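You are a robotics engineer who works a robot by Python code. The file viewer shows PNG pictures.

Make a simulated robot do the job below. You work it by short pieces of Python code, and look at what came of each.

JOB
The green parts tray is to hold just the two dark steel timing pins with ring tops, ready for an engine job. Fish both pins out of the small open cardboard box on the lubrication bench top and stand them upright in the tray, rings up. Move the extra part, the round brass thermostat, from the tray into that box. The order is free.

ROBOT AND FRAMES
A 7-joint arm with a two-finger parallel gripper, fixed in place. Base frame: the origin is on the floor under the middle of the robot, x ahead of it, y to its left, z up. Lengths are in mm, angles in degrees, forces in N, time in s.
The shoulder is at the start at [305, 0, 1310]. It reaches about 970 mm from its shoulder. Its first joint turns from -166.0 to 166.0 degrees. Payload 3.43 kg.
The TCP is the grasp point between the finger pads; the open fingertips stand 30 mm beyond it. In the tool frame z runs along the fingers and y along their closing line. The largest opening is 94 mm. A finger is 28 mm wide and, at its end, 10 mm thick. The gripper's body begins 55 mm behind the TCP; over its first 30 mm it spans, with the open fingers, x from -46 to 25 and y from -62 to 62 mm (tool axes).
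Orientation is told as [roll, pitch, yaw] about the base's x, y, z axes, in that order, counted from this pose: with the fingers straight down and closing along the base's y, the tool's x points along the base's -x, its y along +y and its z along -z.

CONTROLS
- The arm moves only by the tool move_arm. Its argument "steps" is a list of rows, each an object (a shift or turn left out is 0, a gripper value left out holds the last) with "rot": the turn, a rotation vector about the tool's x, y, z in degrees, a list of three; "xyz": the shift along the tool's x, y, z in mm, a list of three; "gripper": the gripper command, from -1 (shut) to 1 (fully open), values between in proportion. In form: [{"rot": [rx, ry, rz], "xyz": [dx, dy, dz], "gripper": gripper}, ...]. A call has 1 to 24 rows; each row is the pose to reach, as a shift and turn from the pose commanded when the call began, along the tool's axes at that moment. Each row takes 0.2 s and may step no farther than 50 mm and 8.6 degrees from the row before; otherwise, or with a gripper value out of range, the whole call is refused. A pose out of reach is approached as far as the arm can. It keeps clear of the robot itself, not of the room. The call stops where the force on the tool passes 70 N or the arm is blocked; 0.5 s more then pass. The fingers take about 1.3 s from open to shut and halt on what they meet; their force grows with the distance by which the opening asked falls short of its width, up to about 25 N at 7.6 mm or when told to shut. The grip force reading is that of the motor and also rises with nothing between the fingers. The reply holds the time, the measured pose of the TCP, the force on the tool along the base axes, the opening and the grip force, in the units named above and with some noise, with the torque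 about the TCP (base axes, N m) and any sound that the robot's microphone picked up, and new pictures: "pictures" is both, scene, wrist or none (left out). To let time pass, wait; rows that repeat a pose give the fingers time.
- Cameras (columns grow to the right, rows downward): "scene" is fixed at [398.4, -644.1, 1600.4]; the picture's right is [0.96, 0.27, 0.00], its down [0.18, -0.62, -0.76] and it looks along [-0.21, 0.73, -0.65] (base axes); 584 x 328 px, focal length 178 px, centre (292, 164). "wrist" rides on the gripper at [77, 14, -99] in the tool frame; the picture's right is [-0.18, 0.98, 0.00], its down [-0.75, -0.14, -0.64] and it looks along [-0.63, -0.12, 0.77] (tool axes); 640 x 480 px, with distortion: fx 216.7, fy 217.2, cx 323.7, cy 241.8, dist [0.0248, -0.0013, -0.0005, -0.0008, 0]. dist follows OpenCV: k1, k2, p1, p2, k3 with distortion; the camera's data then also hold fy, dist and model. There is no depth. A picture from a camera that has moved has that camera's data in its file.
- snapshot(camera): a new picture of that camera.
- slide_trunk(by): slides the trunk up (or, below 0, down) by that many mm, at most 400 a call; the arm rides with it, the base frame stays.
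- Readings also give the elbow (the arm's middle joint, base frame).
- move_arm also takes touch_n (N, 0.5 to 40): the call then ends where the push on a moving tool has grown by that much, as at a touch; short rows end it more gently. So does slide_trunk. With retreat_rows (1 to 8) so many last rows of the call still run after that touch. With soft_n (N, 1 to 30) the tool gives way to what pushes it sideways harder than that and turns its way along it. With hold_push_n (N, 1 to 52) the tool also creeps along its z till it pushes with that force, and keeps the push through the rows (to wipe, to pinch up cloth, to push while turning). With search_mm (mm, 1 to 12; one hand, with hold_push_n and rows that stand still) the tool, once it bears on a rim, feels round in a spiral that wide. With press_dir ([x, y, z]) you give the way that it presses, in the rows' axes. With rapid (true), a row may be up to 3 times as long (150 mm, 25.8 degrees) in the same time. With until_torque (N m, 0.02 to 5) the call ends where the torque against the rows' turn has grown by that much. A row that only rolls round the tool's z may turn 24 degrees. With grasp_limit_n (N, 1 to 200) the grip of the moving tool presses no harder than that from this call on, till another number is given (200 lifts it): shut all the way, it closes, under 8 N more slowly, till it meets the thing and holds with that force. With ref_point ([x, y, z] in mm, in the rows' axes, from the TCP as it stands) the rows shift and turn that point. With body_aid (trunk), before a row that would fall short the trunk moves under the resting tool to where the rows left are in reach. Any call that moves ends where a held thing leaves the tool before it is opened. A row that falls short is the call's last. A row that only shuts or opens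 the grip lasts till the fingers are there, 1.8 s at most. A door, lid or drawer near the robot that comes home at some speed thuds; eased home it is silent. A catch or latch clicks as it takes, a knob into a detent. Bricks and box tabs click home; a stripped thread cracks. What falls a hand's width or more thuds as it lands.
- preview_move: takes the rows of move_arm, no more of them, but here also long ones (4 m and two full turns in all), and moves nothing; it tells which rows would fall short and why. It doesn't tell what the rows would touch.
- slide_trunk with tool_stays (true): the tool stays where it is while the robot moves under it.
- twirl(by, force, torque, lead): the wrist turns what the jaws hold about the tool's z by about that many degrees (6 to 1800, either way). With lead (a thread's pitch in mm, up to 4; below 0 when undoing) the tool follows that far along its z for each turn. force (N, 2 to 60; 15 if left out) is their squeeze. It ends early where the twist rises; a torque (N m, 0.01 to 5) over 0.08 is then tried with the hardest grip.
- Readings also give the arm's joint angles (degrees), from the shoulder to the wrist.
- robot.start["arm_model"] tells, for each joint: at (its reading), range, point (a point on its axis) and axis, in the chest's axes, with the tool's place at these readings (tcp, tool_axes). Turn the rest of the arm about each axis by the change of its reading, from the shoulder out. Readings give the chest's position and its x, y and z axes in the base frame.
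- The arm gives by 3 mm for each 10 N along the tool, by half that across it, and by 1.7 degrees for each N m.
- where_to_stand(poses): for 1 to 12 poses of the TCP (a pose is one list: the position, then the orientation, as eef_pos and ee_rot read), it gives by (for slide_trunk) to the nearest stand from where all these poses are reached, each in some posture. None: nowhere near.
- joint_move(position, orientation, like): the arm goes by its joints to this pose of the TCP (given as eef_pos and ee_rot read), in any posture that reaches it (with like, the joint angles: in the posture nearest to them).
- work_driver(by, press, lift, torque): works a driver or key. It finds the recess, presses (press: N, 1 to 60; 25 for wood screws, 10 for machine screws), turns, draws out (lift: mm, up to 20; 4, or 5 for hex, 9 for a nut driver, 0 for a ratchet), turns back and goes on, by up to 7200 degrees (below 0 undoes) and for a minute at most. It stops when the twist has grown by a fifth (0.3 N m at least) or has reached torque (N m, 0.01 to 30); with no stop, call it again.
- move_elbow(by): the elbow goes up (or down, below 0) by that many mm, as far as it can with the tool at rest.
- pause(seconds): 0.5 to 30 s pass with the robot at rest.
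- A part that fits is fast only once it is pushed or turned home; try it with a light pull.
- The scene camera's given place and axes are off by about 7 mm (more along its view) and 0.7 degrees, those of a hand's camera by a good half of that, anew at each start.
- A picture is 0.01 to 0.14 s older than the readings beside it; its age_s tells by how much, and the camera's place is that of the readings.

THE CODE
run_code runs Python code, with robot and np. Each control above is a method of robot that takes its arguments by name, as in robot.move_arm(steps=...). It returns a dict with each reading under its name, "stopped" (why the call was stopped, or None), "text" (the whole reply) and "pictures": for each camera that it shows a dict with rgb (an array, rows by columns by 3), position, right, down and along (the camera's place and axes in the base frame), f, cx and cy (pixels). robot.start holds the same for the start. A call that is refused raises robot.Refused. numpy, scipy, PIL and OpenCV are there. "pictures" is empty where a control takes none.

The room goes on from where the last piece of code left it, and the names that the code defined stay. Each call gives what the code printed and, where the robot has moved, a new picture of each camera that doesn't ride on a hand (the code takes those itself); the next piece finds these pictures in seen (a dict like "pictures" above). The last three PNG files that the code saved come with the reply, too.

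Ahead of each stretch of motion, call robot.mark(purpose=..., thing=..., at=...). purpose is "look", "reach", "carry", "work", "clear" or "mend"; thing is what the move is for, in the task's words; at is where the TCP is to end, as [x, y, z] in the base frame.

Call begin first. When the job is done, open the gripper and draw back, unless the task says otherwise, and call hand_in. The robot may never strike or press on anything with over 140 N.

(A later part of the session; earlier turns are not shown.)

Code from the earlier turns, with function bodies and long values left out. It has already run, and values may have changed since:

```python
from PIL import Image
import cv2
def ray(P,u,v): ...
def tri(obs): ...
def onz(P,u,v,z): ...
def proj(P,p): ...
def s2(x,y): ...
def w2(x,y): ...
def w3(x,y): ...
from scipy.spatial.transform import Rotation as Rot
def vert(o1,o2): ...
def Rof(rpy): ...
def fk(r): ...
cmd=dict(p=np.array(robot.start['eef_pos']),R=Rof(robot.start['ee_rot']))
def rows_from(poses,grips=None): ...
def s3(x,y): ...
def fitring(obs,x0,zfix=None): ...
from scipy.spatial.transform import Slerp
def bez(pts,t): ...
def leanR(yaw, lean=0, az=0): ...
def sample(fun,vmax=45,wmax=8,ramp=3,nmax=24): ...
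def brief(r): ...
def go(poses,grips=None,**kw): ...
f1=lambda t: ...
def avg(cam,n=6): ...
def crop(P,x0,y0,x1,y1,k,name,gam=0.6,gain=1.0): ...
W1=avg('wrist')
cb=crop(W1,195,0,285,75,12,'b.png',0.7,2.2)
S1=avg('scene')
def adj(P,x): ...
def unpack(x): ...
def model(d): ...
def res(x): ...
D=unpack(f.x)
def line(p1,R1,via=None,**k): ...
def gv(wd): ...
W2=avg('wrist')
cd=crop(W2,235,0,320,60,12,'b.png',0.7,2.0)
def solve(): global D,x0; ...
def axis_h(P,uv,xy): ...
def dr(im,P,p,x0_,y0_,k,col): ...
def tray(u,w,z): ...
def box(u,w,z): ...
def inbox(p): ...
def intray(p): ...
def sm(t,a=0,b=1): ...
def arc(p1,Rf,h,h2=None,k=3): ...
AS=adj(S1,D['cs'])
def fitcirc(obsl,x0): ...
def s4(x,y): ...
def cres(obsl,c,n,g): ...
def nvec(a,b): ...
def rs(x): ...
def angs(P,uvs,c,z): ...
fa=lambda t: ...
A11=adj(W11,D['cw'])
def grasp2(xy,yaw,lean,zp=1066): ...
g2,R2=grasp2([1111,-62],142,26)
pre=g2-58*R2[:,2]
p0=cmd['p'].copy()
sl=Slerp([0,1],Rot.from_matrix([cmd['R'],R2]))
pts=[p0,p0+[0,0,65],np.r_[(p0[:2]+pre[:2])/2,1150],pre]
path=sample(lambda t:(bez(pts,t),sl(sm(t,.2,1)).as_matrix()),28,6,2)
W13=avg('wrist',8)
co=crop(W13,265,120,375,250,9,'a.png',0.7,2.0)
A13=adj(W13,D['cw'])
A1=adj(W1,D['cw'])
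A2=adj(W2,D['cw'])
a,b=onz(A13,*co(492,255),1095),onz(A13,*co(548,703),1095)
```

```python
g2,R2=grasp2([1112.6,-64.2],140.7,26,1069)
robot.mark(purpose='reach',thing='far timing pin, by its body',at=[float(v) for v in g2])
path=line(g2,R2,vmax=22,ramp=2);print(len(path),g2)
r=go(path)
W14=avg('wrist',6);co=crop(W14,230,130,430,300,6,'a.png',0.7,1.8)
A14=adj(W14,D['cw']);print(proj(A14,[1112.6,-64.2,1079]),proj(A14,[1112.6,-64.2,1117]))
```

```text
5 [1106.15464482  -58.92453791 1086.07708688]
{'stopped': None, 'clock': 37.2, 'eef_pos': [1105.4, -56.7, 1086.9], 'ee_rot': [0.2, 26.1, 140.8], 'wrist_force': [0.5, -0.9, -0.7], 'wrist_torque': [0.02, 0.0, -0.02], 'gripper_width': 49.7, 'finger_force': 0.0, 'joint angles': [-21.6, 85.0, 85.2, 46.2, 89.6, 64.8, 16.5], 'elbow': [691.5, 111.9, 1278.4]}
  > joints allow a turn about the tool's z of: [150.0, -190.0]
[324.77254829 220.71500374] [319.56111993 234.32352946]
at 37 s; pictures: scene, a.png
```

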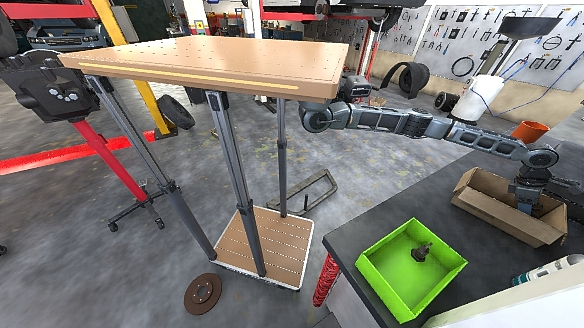

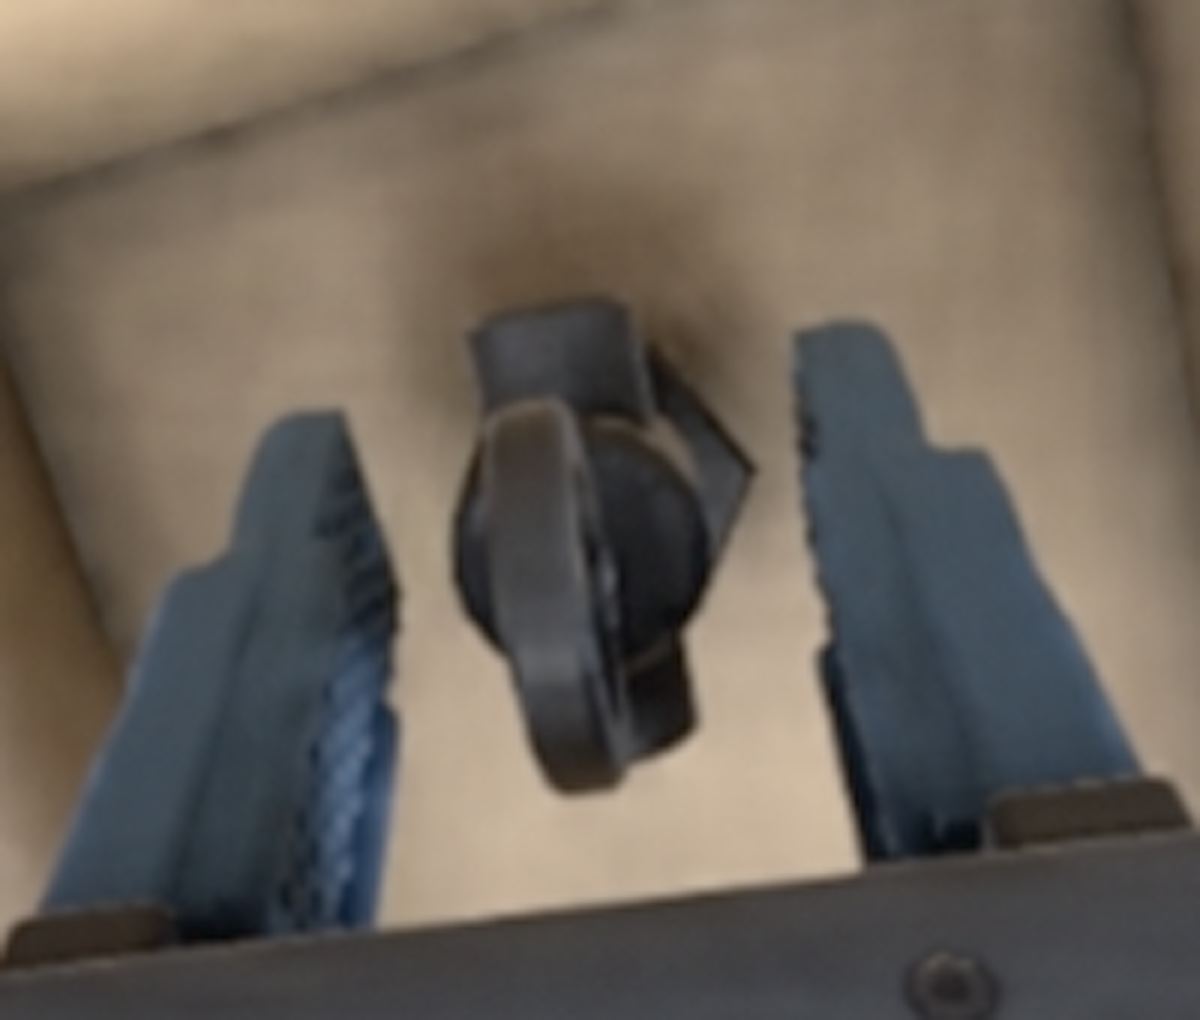

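```python
r=go([(cmd['p'].copy(),cmd['R'])],[-1])
W15=avg('wrist',6);co=crop(W15,230,130,430,300,6,'a.png',0.7,1.8)
gt,Rt=grasp2(tray(-50,0,0)[:2],45,26,1069);P2=gt+[0,0,22]
p0=cmd['p'].copy()
back=-leanR(140.7,26,-39.3)[:,2]*[1,1,0]
pts=[p0,p0+[0,0,130]+back*10,p0+[0,0,160]+back*40,np.r_[tray(170,-20,0)[:2],1245],np.r_[P2[:2],1262],np.r_[P2[:2],1240],P2]
def Rf(t):
    y=140.7+(45-140.7)*sm(t,.2,.8);return leanR(y,26,y-180)
path=sample(lambda t:(bez(pts,t),Rf(t)),43,7.8,2);print(len(path))
for p,R in path:
    ft=p+19*R[:,2]-[0,0,46];print(p.round(0),'foot',round(ft[2]),inbox(ft).round(0),intray(ft).round(0),'can',round(np.linalg.norm((p+R@[77,14,-99])[:2]-[985,-325])),round(np.linalg.norm(ft[:2]-[985,-325])),'corner',intray(p+R@[-46,0,-55]).round(0),round((p+R@[-46,0,-55])[2]))
print(robot.preview_move(steps=rows_from(path))['text'])
```

```text
{'stopped': None, 'clock': 38.2, 'eef_pos': [1105.4, -57.1, 1087.1], 'ee_rot': [0.3, 25.9, 140.9], 'wrist_force': [-0.4, 0.0, -0.8], 'wrist_torque': [0.03, -0.01, 0.02], 'gripper_width': 29.3, 'finger_force': 24.4, 'joint angles': [-21.4, 85.0, 85.1, 45.9, 89.5, 65.0, 16.6], 'elbow': [694.0, 111.4, 1279.4]}
  > mean force: [-0.64, 0.11, -0.01]
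  > joints allow a turn about the tool's z of: [150.0, -190.0]
21
[1106.  -59. 1100.] foot 1037 [182.  83.] [521. 102.] can 273 290 corner [514.  28.] 1130
[1103.  -58. 1129.] foot 1066 [180.  82.] [519. 100.] can 272 290 corner [512.  26.] 1158
[1090.  -63. 1169.] foot 1106 [172.  71.] [506.  94.] can 262 280 corner [499.  20.] 1198
[1061.  -77. 1196.] foot 1133 [156.  43.] [476.  83.] can 237 256 corner [469.  10.] 1226
[1026.  -97. 1213.] foot 1150 [138.   7.] [437.  73.] can 206 227 corner [435.  -1.] 1242
[ 991. -119. 1223.] foot 1160 [120. -32.] [396.  63.] can 178 200 corner [402. -10.] 1252
[ 956. -141. 1230.] foot 1167 [103. -71.] [354.  54.] can 157 179 corner [370. -18.] 1259
[ 924. -163. 1235.] foot 1172 [  88. -108.] [315.  46.] can 147 165 corner [340. -23.] 1264
[ 893. -184. 1238.] foot 1175 [  73. -143.] [278.  39.] can 149 161 corner [312. -26.] 1267
[ 864. -204. 1240.] foot 1177 [  60. -177.] [242.  33.] can 160 164 corner [284. -27.] 1269
[ 836. -225. 1242.] foot 1179 [  47. -210.] [206.  27.] can 178 175 corner [257. -27.] 1271
[ 809. -245. 1242.] foot 1179 [  35. -243.] [172.  21.] can 201 191 corner [229. -25.] 1272
[ 782. -266. 1242.] foot 1179 [  23. -276.] [137.  16.] can 226 211 corner [200. -22.] 1271
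[ 756. -287. 1241.] foot 1178 [  12. -308.] [103.  11.] can 253 234 corner [171. -18.] 1270
[ 729. -309. 1239.] foot 1175 [   0. -341.] [69.  7.] can 281 260 corner [140. -13.] 1268
[ 701. -332. 1233.] foot 1170 [ -11. -376.] [32.  3.] can 311 289 corner [105.  -7.] 1263
[ 672. -359. 1221.] foot 1158 [ -21. -415.] [-8.  0.] can 344 322 corner [66. -1.] 1250
[ 649. -381. 1192.] foot 1129 [ -28. -445.] [-39.  -0.] can 370 347 corner [35. -0.] 1222
[ 642. -388. 1151.] foot 1088 [ -30. -455.] [-49.  -0.] can 378 355 corner [25. -0.] 1180
[ 642. -389. 1122.] foot 1059 [ -30. -456.] [-50.  -0.] can 378 356 corner [24. -0.] 1152
[ 642. -389. 1108.] foot 1045 [ -30. -456.] [-50.  -0.] can 378 356 corner [24. -0.] 1137
every row is in reach
at 38 s; pictures: scene, a.png
```

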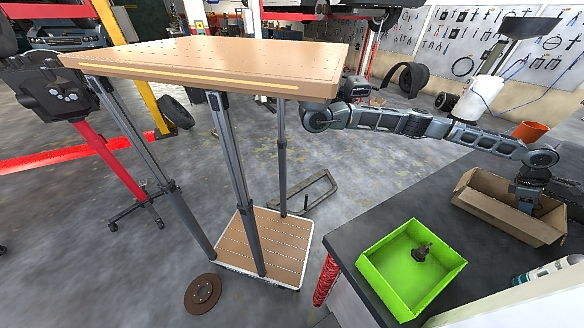

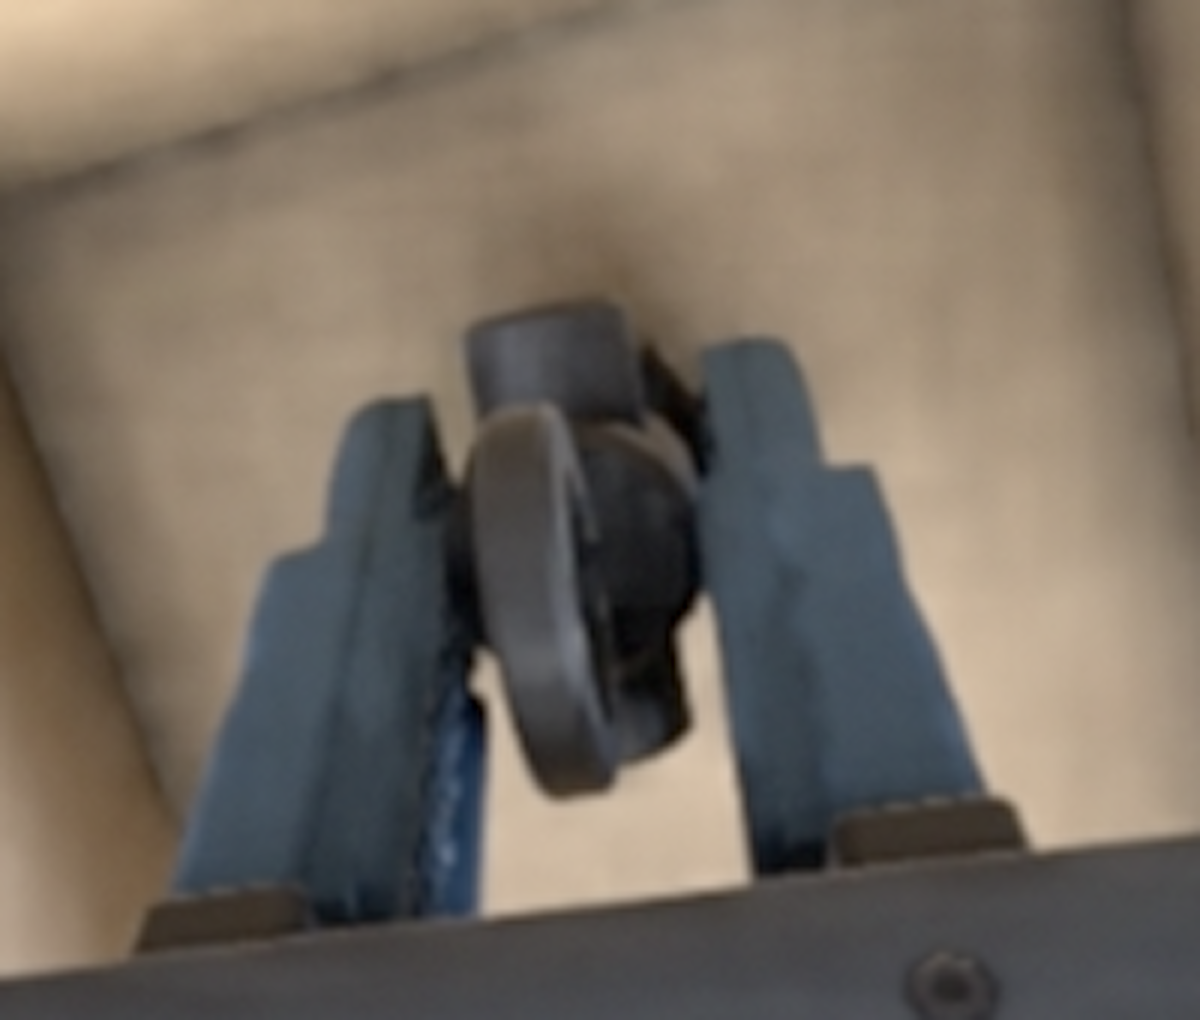

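```python
robot.mark(purpose='carry',thing='far timing pin to the green tray',at=[float(v) for v in gt])
path=line(cmd['p']+[0,0,22],R2,vmax=15,ramp=1)
r=go(path)
W16=avg('wrist',6);S7=avg('scene',4)
Image.fromarray(np.hstack([cv2.resize((255*(P['rgb'][170:275,280:375]*2.5/255).clip(0,1)**.6).astype(np.uint8),None,fx=8,fy=8,interpolation=cv2.INTER_CUBIC) for P in(W15,W16)])).save('b.png')
```

```text
{'stopped': None, 'clock': 39.2, 'eef_pos': [1104.8, -55.7, 1110.0], 'ee_rot': [0.4, 25.9, 140.9], 'wrist_force': [-0.5, 0.3, -3.0], 'wrist_torque': [0.04, 0.03, 0.01], 'gripper_width': 28.9, 'finger_force': 24.8, 'joint angles': [-21.9, 86.7, 84.7, 46.8, 88.9, 66.6, 15.9], 'elbow': [691.1, 115.8, 1291.1]}
  > joints allow a turn about the tool's z of: [150.0, -190.0]
at 39 s; pictures: scene, b.png
```

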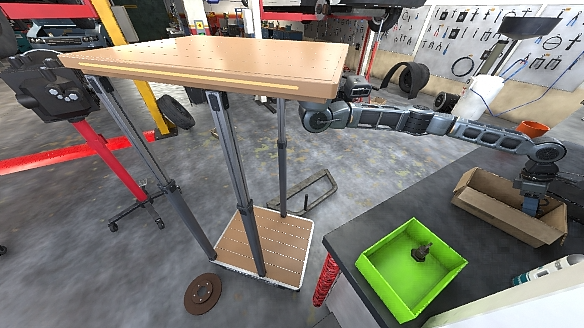

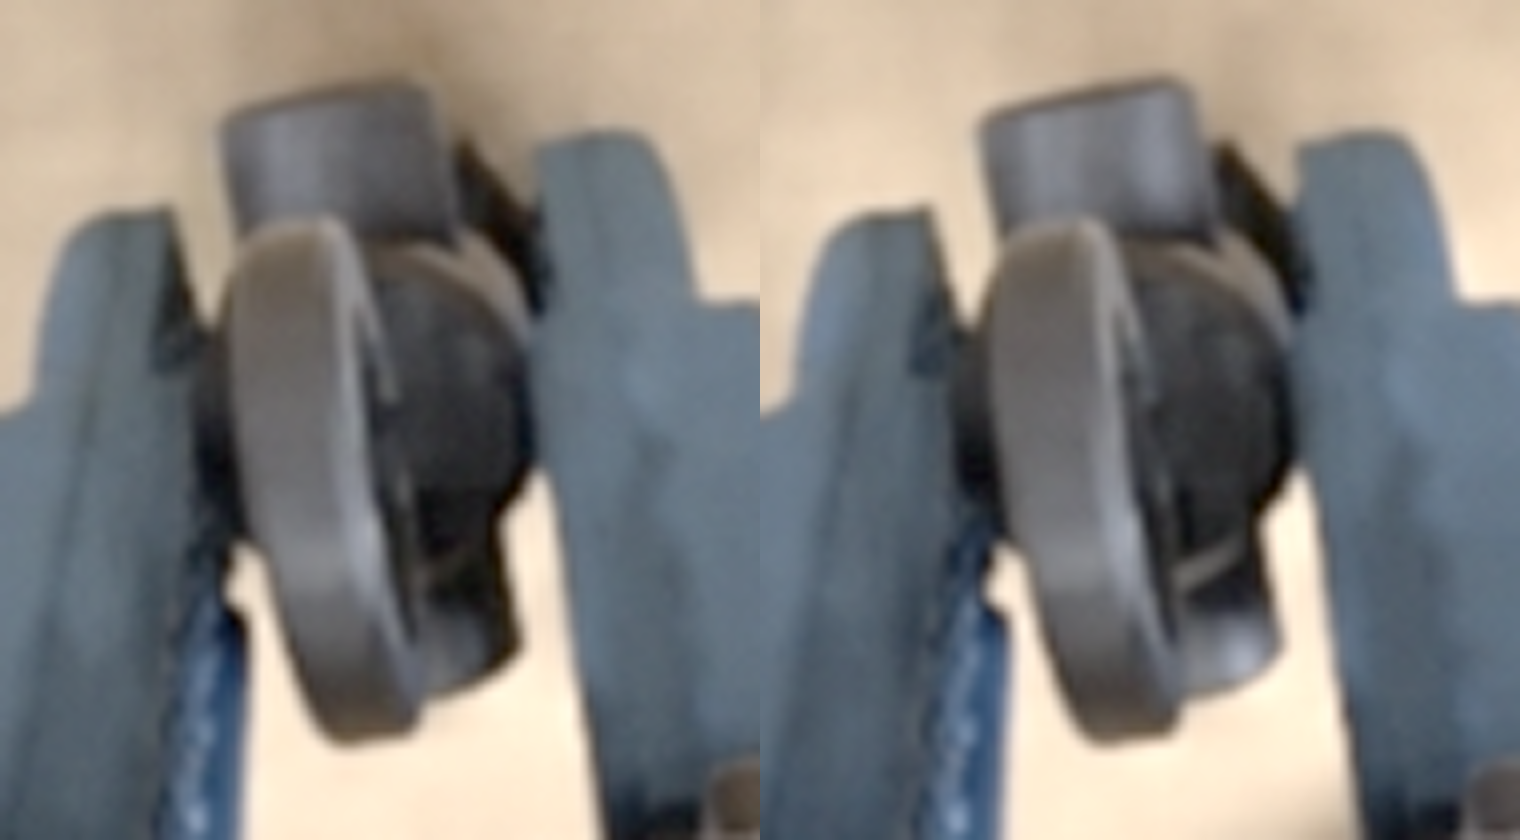

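```python
p0=cmd['p'].copy()
pts=[p0,p0+[0,0,120]+back*10,p0+[0,0,148]+back*40,np.r_[tray(170,-20,0)[:2],1245],np.r_[P2[:2],1262],np.r_[P2[:2],1240],P2]
path=sample(lambda t:(bez(pts,t),Rf(t)),41,7.5,2);print(len(path))
print([(round((p+19*R[:,2])[2]-46),round(inbox(p+19*R[:,2])[1])) for p,R in path[:6]])
assert robot.preview_move(steps=rows_from(path))['text'].startswith('every')
r=go(path)
W17=avg('wrist',6);S8=avg('scene',6)
Image.fromarray((255*(W17['rgb']/255)**0.8).astype(np.uint8)).resize((1280,960),Image.LANCZOS).save('w.png')
ch=crop(S8,340,190,490,328,8,'c.png',0.8,1.0)
Image.fromarray(np.hstack([cv2.resize((255*(P['rgb'][170:275,280:375]*g_/255).clip(0,1)**.6).astype(np.uint8),None,fx=8,fy=8,interpolation=cv2.INTER_CUBIC) for P,g_ in((W16,2.5),(W17,1.5))])).save('b.png')
```

```text
22
[(1058, 83), (1085, 82), (1122, 70), (1146, 43), (1159, 9), (1168, -28)]
{'stopped': None, 'clock': 44.1, 'eef_pos': [639.5, -389.6, 1112.6], 'ee_rot': [-0.1, 26.0, 45.0], 'wrist_force': [0.6, 0.3, -3.9], 'wrist_torque': [0.03, -0.04, 0.02], 'gripper_width': 28.9, 'finger_force': 25.1, 'joint angles': [-9.8, 78.4, 82.1, 107.9, 82.8, 80.4, 38.4], 'elbow': [700.6, 27.9, 1237.5]}
  > joints allow a turn about the tool's z of: [130.0, -230.0]
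at 44 s; pictures: scene, w.png, c.png, b.png
```

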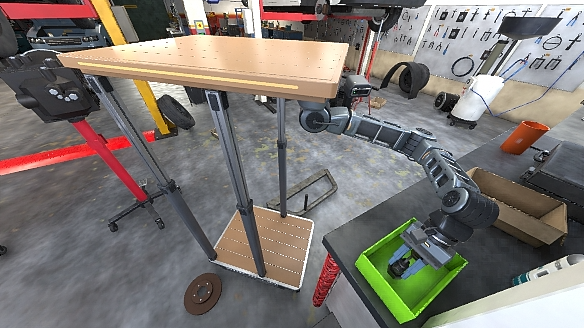

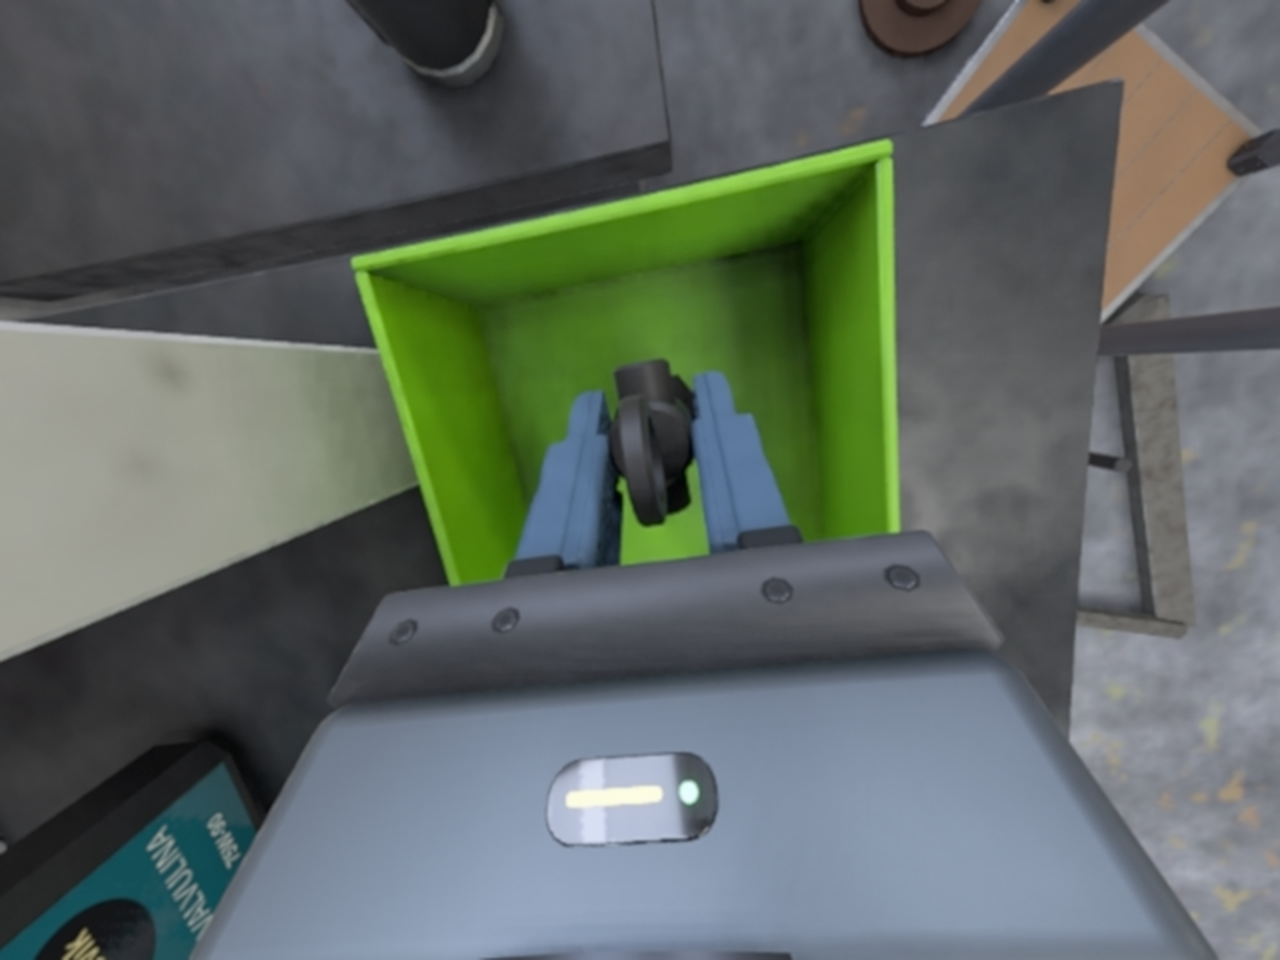

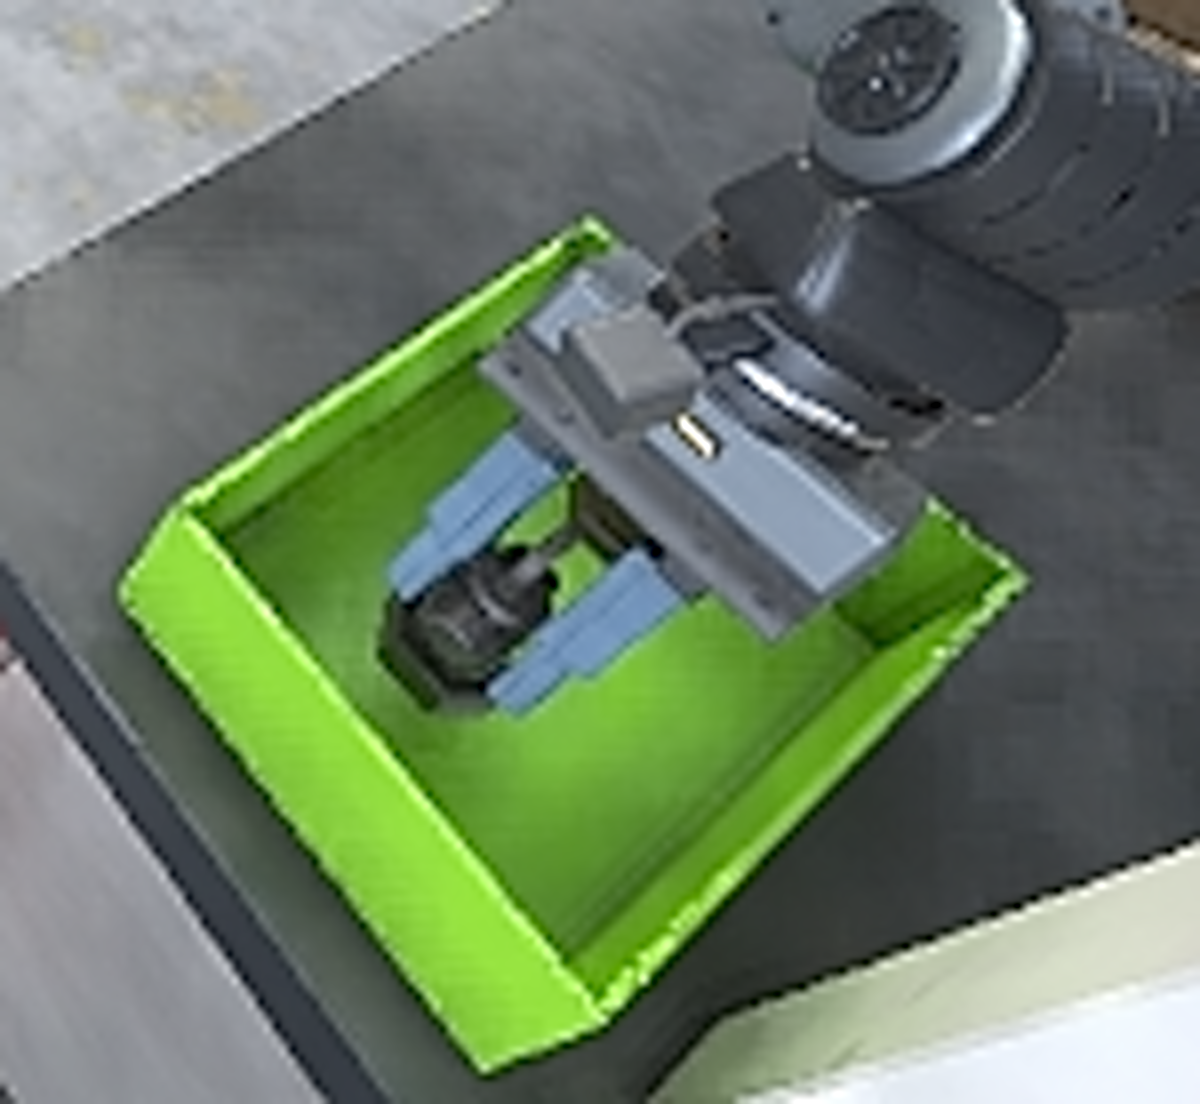

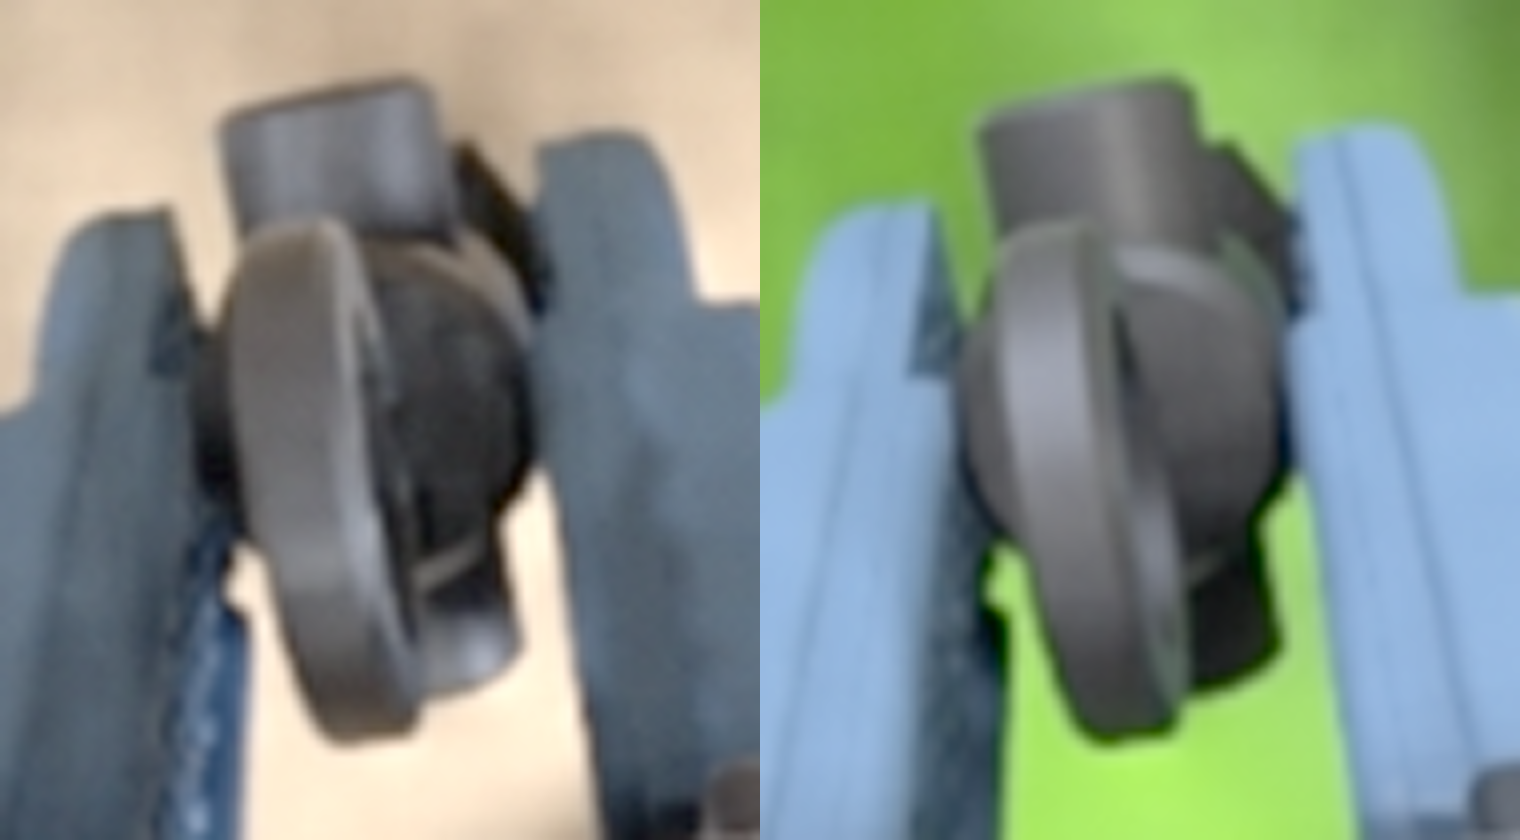

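```python
path=[(np.r_[P2[:2],z],Rt) for z in (1101,1095,1090,1087,1085,1083,1081,1079,1077,1075)]
r=go(path,touch_n=3.5)
W18=avg('wrist',6)
Image.fromarray(np.hstack([cv2.resize((255*(P['rgb'][170:275,280:375]*g_/255).clip(0,1)**.6).astype(np.uint8),None,fx=8,fy=8,interpolation=cv2.INTER_CUBIC) for P,g_ in((W17,1.5),(W18,1.5))])).save('b.png')
```

```text
{'stopped': "stopped in row 8: the force on the tool changed by as much as was asked; the commanded pose now lies on the row's line, as far along as the tool got", 'clock': 46.4, 'eef_pos': [638.8, -387.5, 1085.9], 'ee_rot': [-0.1, 26.0, 45.0], 'wrist_force': [-0.2, 0.3, -4.1], 'wrist_torque': [0.05, -0.03, 0.04], 'gripper_width': 28.9, 'finger_force': 24.8, 'joint angles': [-10.3, 76.6, 84.4, 107.7, 85.0, 79.0, 39.5], 'elbow': [695.8, 33.0, 1220.0]}
  > joints allow a turn about the tool's z of: [130.0, -230.0]
  > stopped in row 8: the force on the tool changed by as much as was asked; the commanded pose now lies on the row's line, as far along as the tool got
at 46 s; pictures: scene, b.png
```

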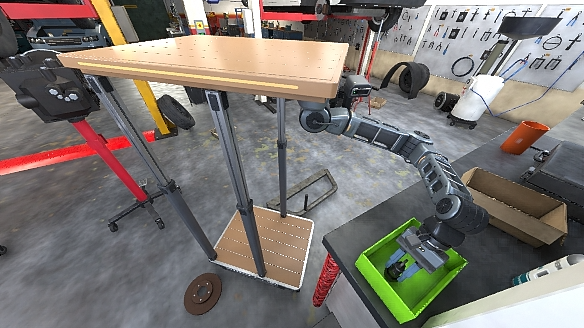

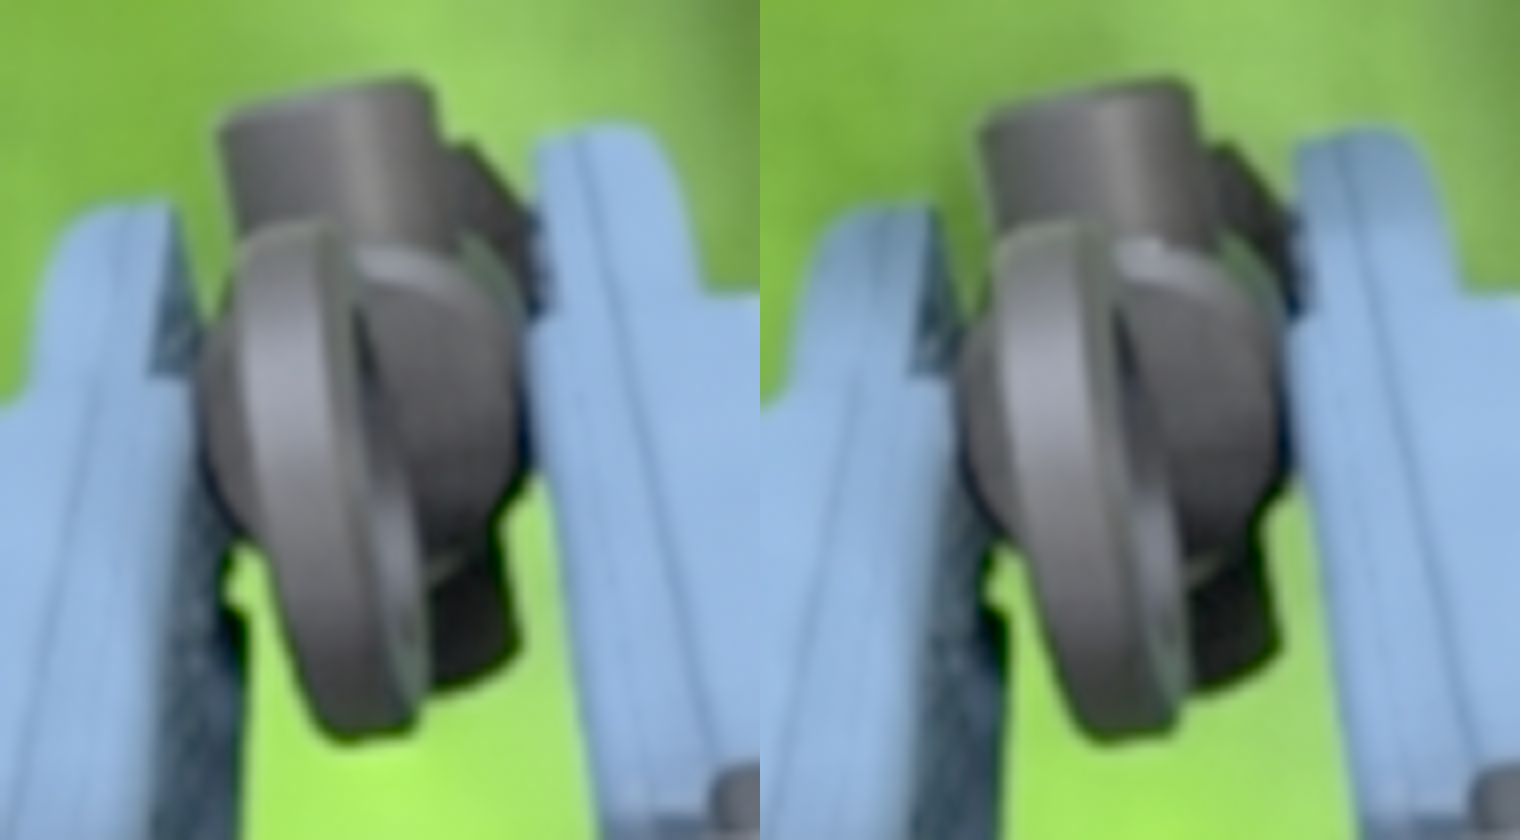

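```python
pz=cmd['p']-[0,0,1.2]
r=go([(pz,cmd['R'])])
robot.mark(purpose='clear',thing='second timing pin, standing in the tray',at=[float(v) for v in tray(-15,-15,1240)])
r=go([(cmd['p'].copy(),cmd['R'])],[gv(60)])
W19=avg('wrist',4);co=crop(W19,230,130,430,300,6,'a.png',0.8,1.2)
```

```text
{'stopped': None, 'clock': 46.9, 'eef_pos': [639.3, -387.8, 1085.0], 'ee_rot': [-0.2, 26.0, 45.0], 'wrist_force': [0.0, 1.1, -2.4], 'wrist_torque': [0.0, -0.03, -0.02], 'gripper_width': 28.9, 'finger_force': 25.3, 'joint angles': [-10.2, 76.6, 84.4, 107.5, 85.0, 78.9, 39.6], 'elbow': [695.8, 33.0, 1220.0]}
  > joints allow a turn about the tool's z of: [130.0, -230.0]
{'stopped': None, 'clock': 48.5, 'eef_pos': [639.5, -387.9, 1085.3], 'ee_rot': [-0.1, 26.1, 45.0], 'wrist_force': [0.2, -0.4, 0.5], 'wrist_torque': [0.02, 0.01, 0.03], 'gripper_width': 60.3, 'finger_force': 0.0, 'joint angles': [-10.4, 76.4, 84.5, 107.6, 85.0, 78.9, 39.6], 'elbow': [698.3, 33.3, 1221.4]}
  > mean force: [0.16, 0.07, -0.29]
  > joints allow a turn about the tool's z of: [130.0, -230.0]
at 48 s; pictures: scene, a.png
```

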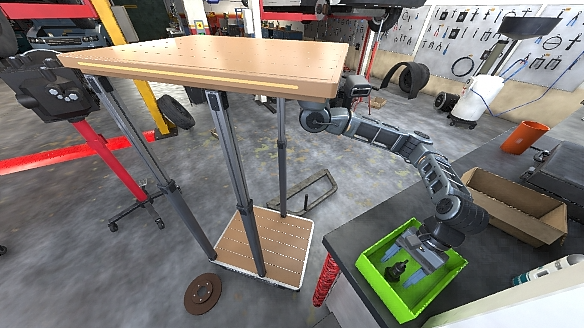

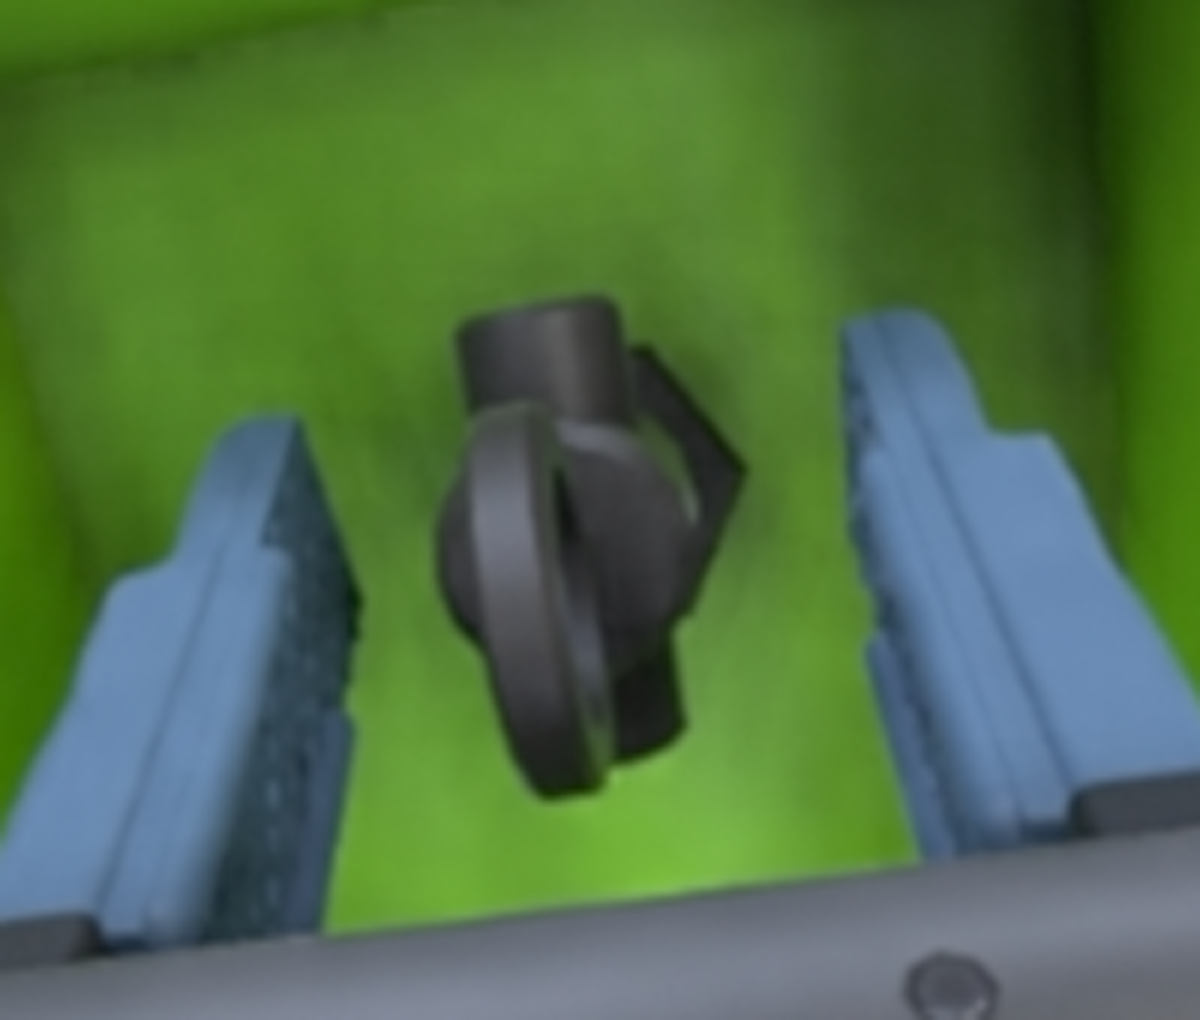

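```python
p0=cmd['p'].copy();PE=tray(5,-35,1265);sl=Slerp([0,1],Rot.from_matrix([cmd['R'],leanR(45)]))
robot.mark(purpose='clear',thing='both timing pins, standing in the tray',at=[float(v) for v in PE])
pts=[p0,p0-75*cmd['R'][:,2]+[0,0,15],tray(0,0,1215),PE]
path=sample(lambda t:(bez(pts,t),sl(sm(t,.35,1)).as_matrix()),36,7,2);print(len(path))
assert robot.preview_move(steps=rows_from(path))['text'].startswith('every')
r=go(path,[gv(60) if p[2]<1150 else 1 for p,R in path])
W20=avg('wrist',4);S9=avg('scene',6)
Image.fromarray((255*(W20['rgb']/255)**0.8).astype(np.uint8)).resize((1280,960),Image.LANCZOS).save('w.png')
crop(S9,340,110,584,328,6,'c.png',0.8,1.0)
Image.fromarray(cv2.resize(np.hstack([S1['rgb'][110:328,340:584],S9['rgb'][110:328,340:584],np.abs(S1['rgb']-S9['rgb'])[110:328,340:584]*2]).clip(0,255).astype(np.uint8),None,fx=2.5,fy=2.5,interpolation=cv2.INTER_CUBIC)).save('a.png')
```

```text
9
{'stopped': None, 'clock': 50.7, 'eef_pos': [653.9, -331.0, 1265.0], 'ee_rot': [-0.1, 0.4, 44.9], 'wrist_force': [0.7, -0.4, 0.3], 'wrist_torque': [-0.03, 0.02, 0.02], 'gripper_width': 94.0, 'finger_force': 0.1, 'joint angles': [-8.5, 102.2, 76.0, 109.6, 73.8, 98.4, 31.2], 'elbow': [701.7, 17.1, 1406.3]}
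  > joints allow a turn about the tool's z of: [140.0, -140.0]
at 51 s; pictures: scene, w.png, c.png, a.png
```

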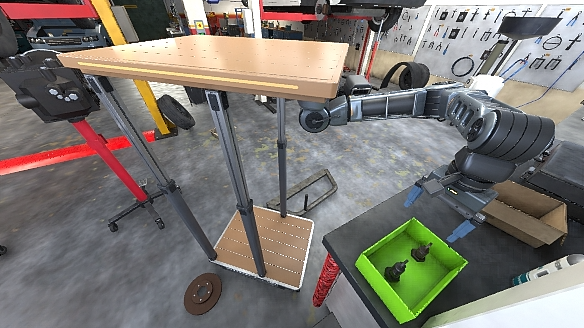

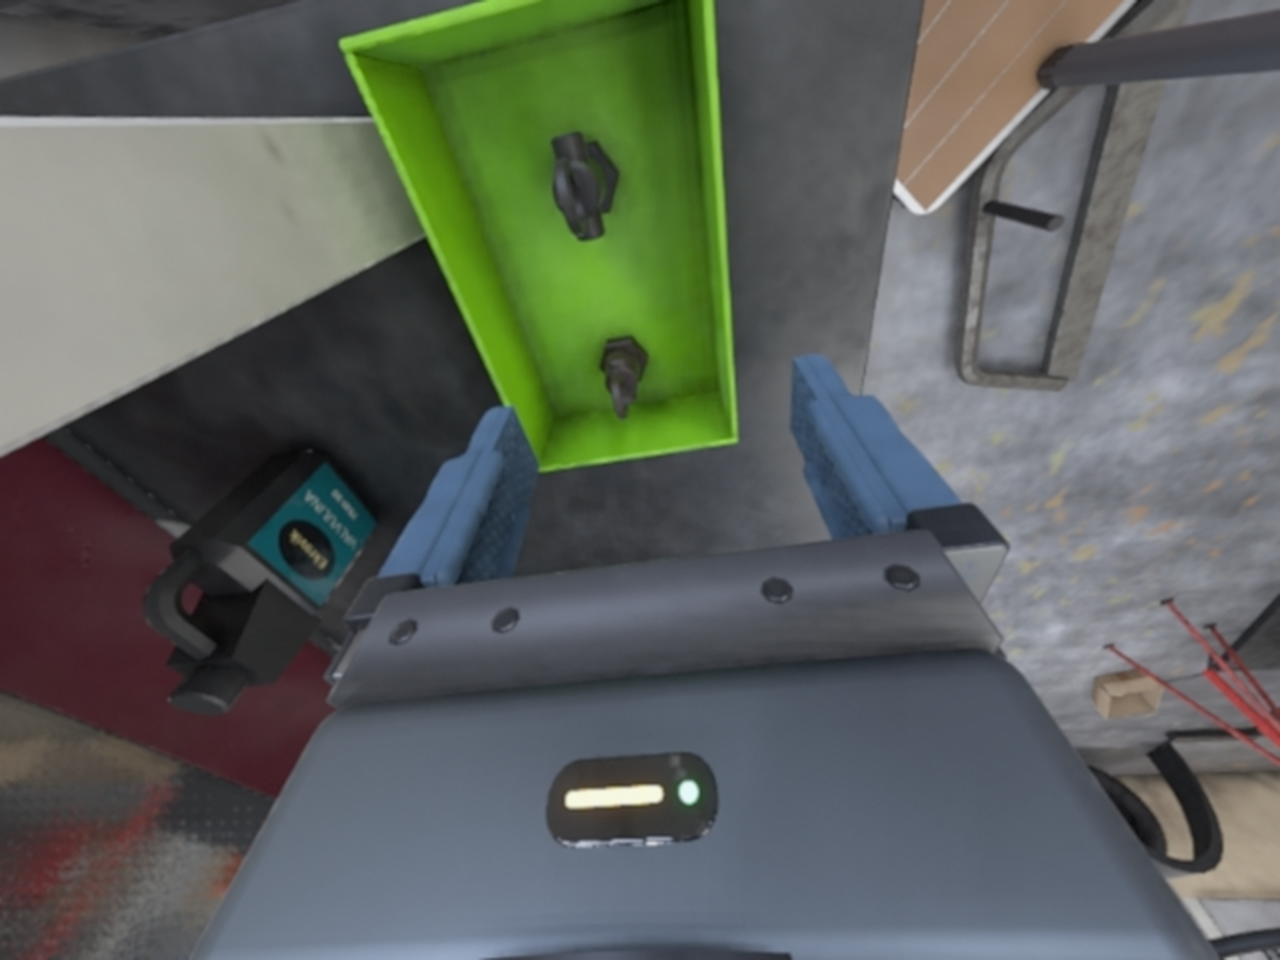

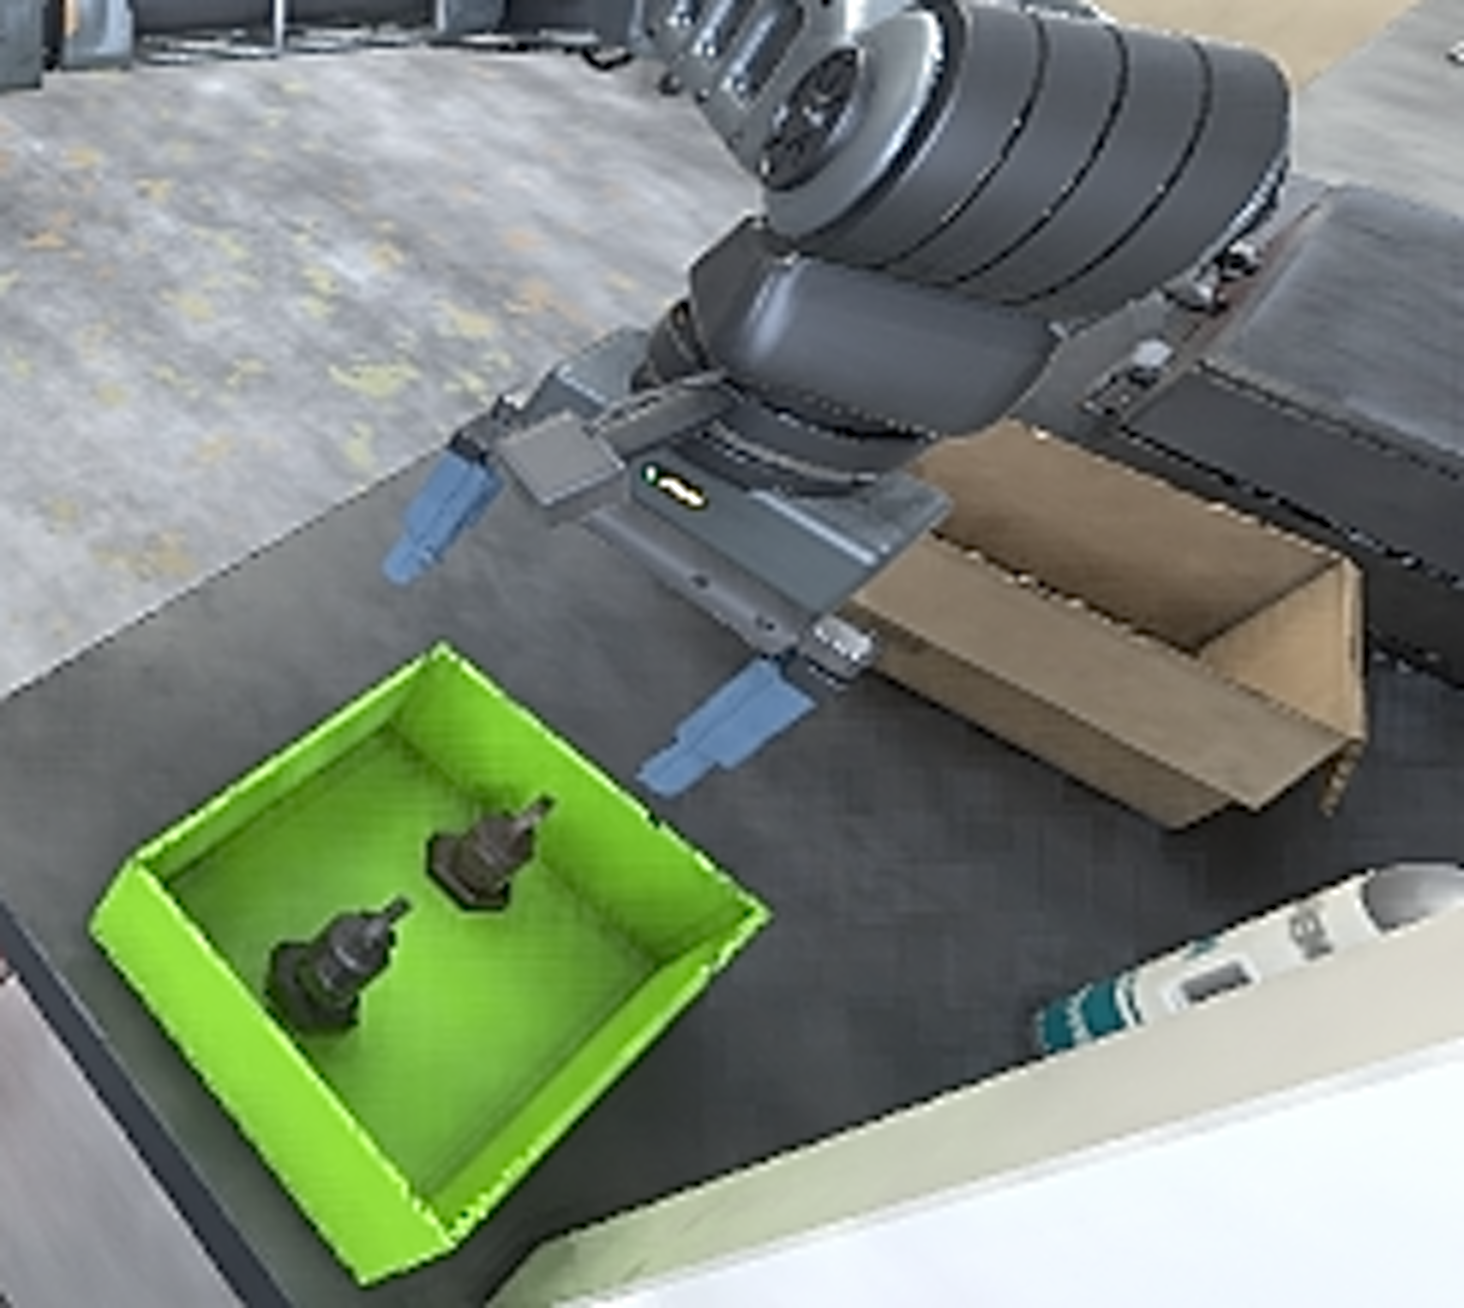

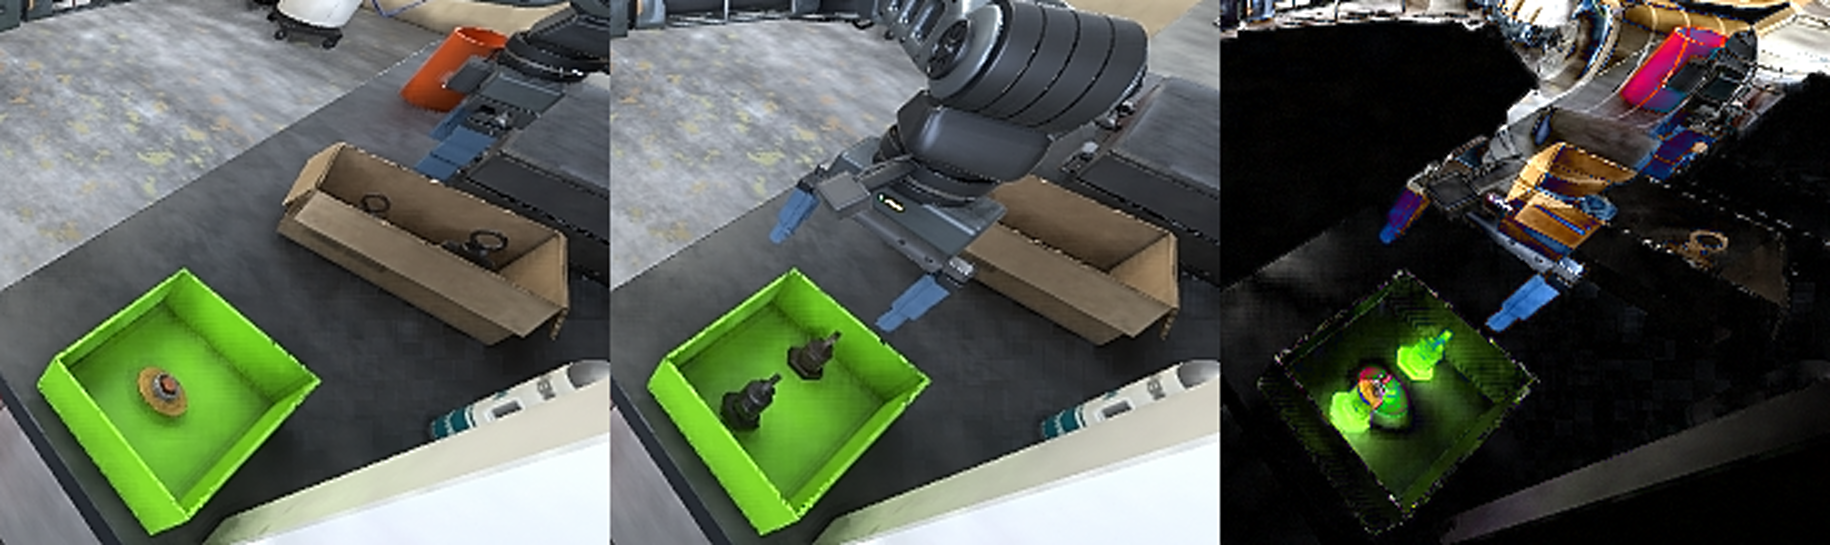

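Request:
hand_in()

```text
Handed in.
```

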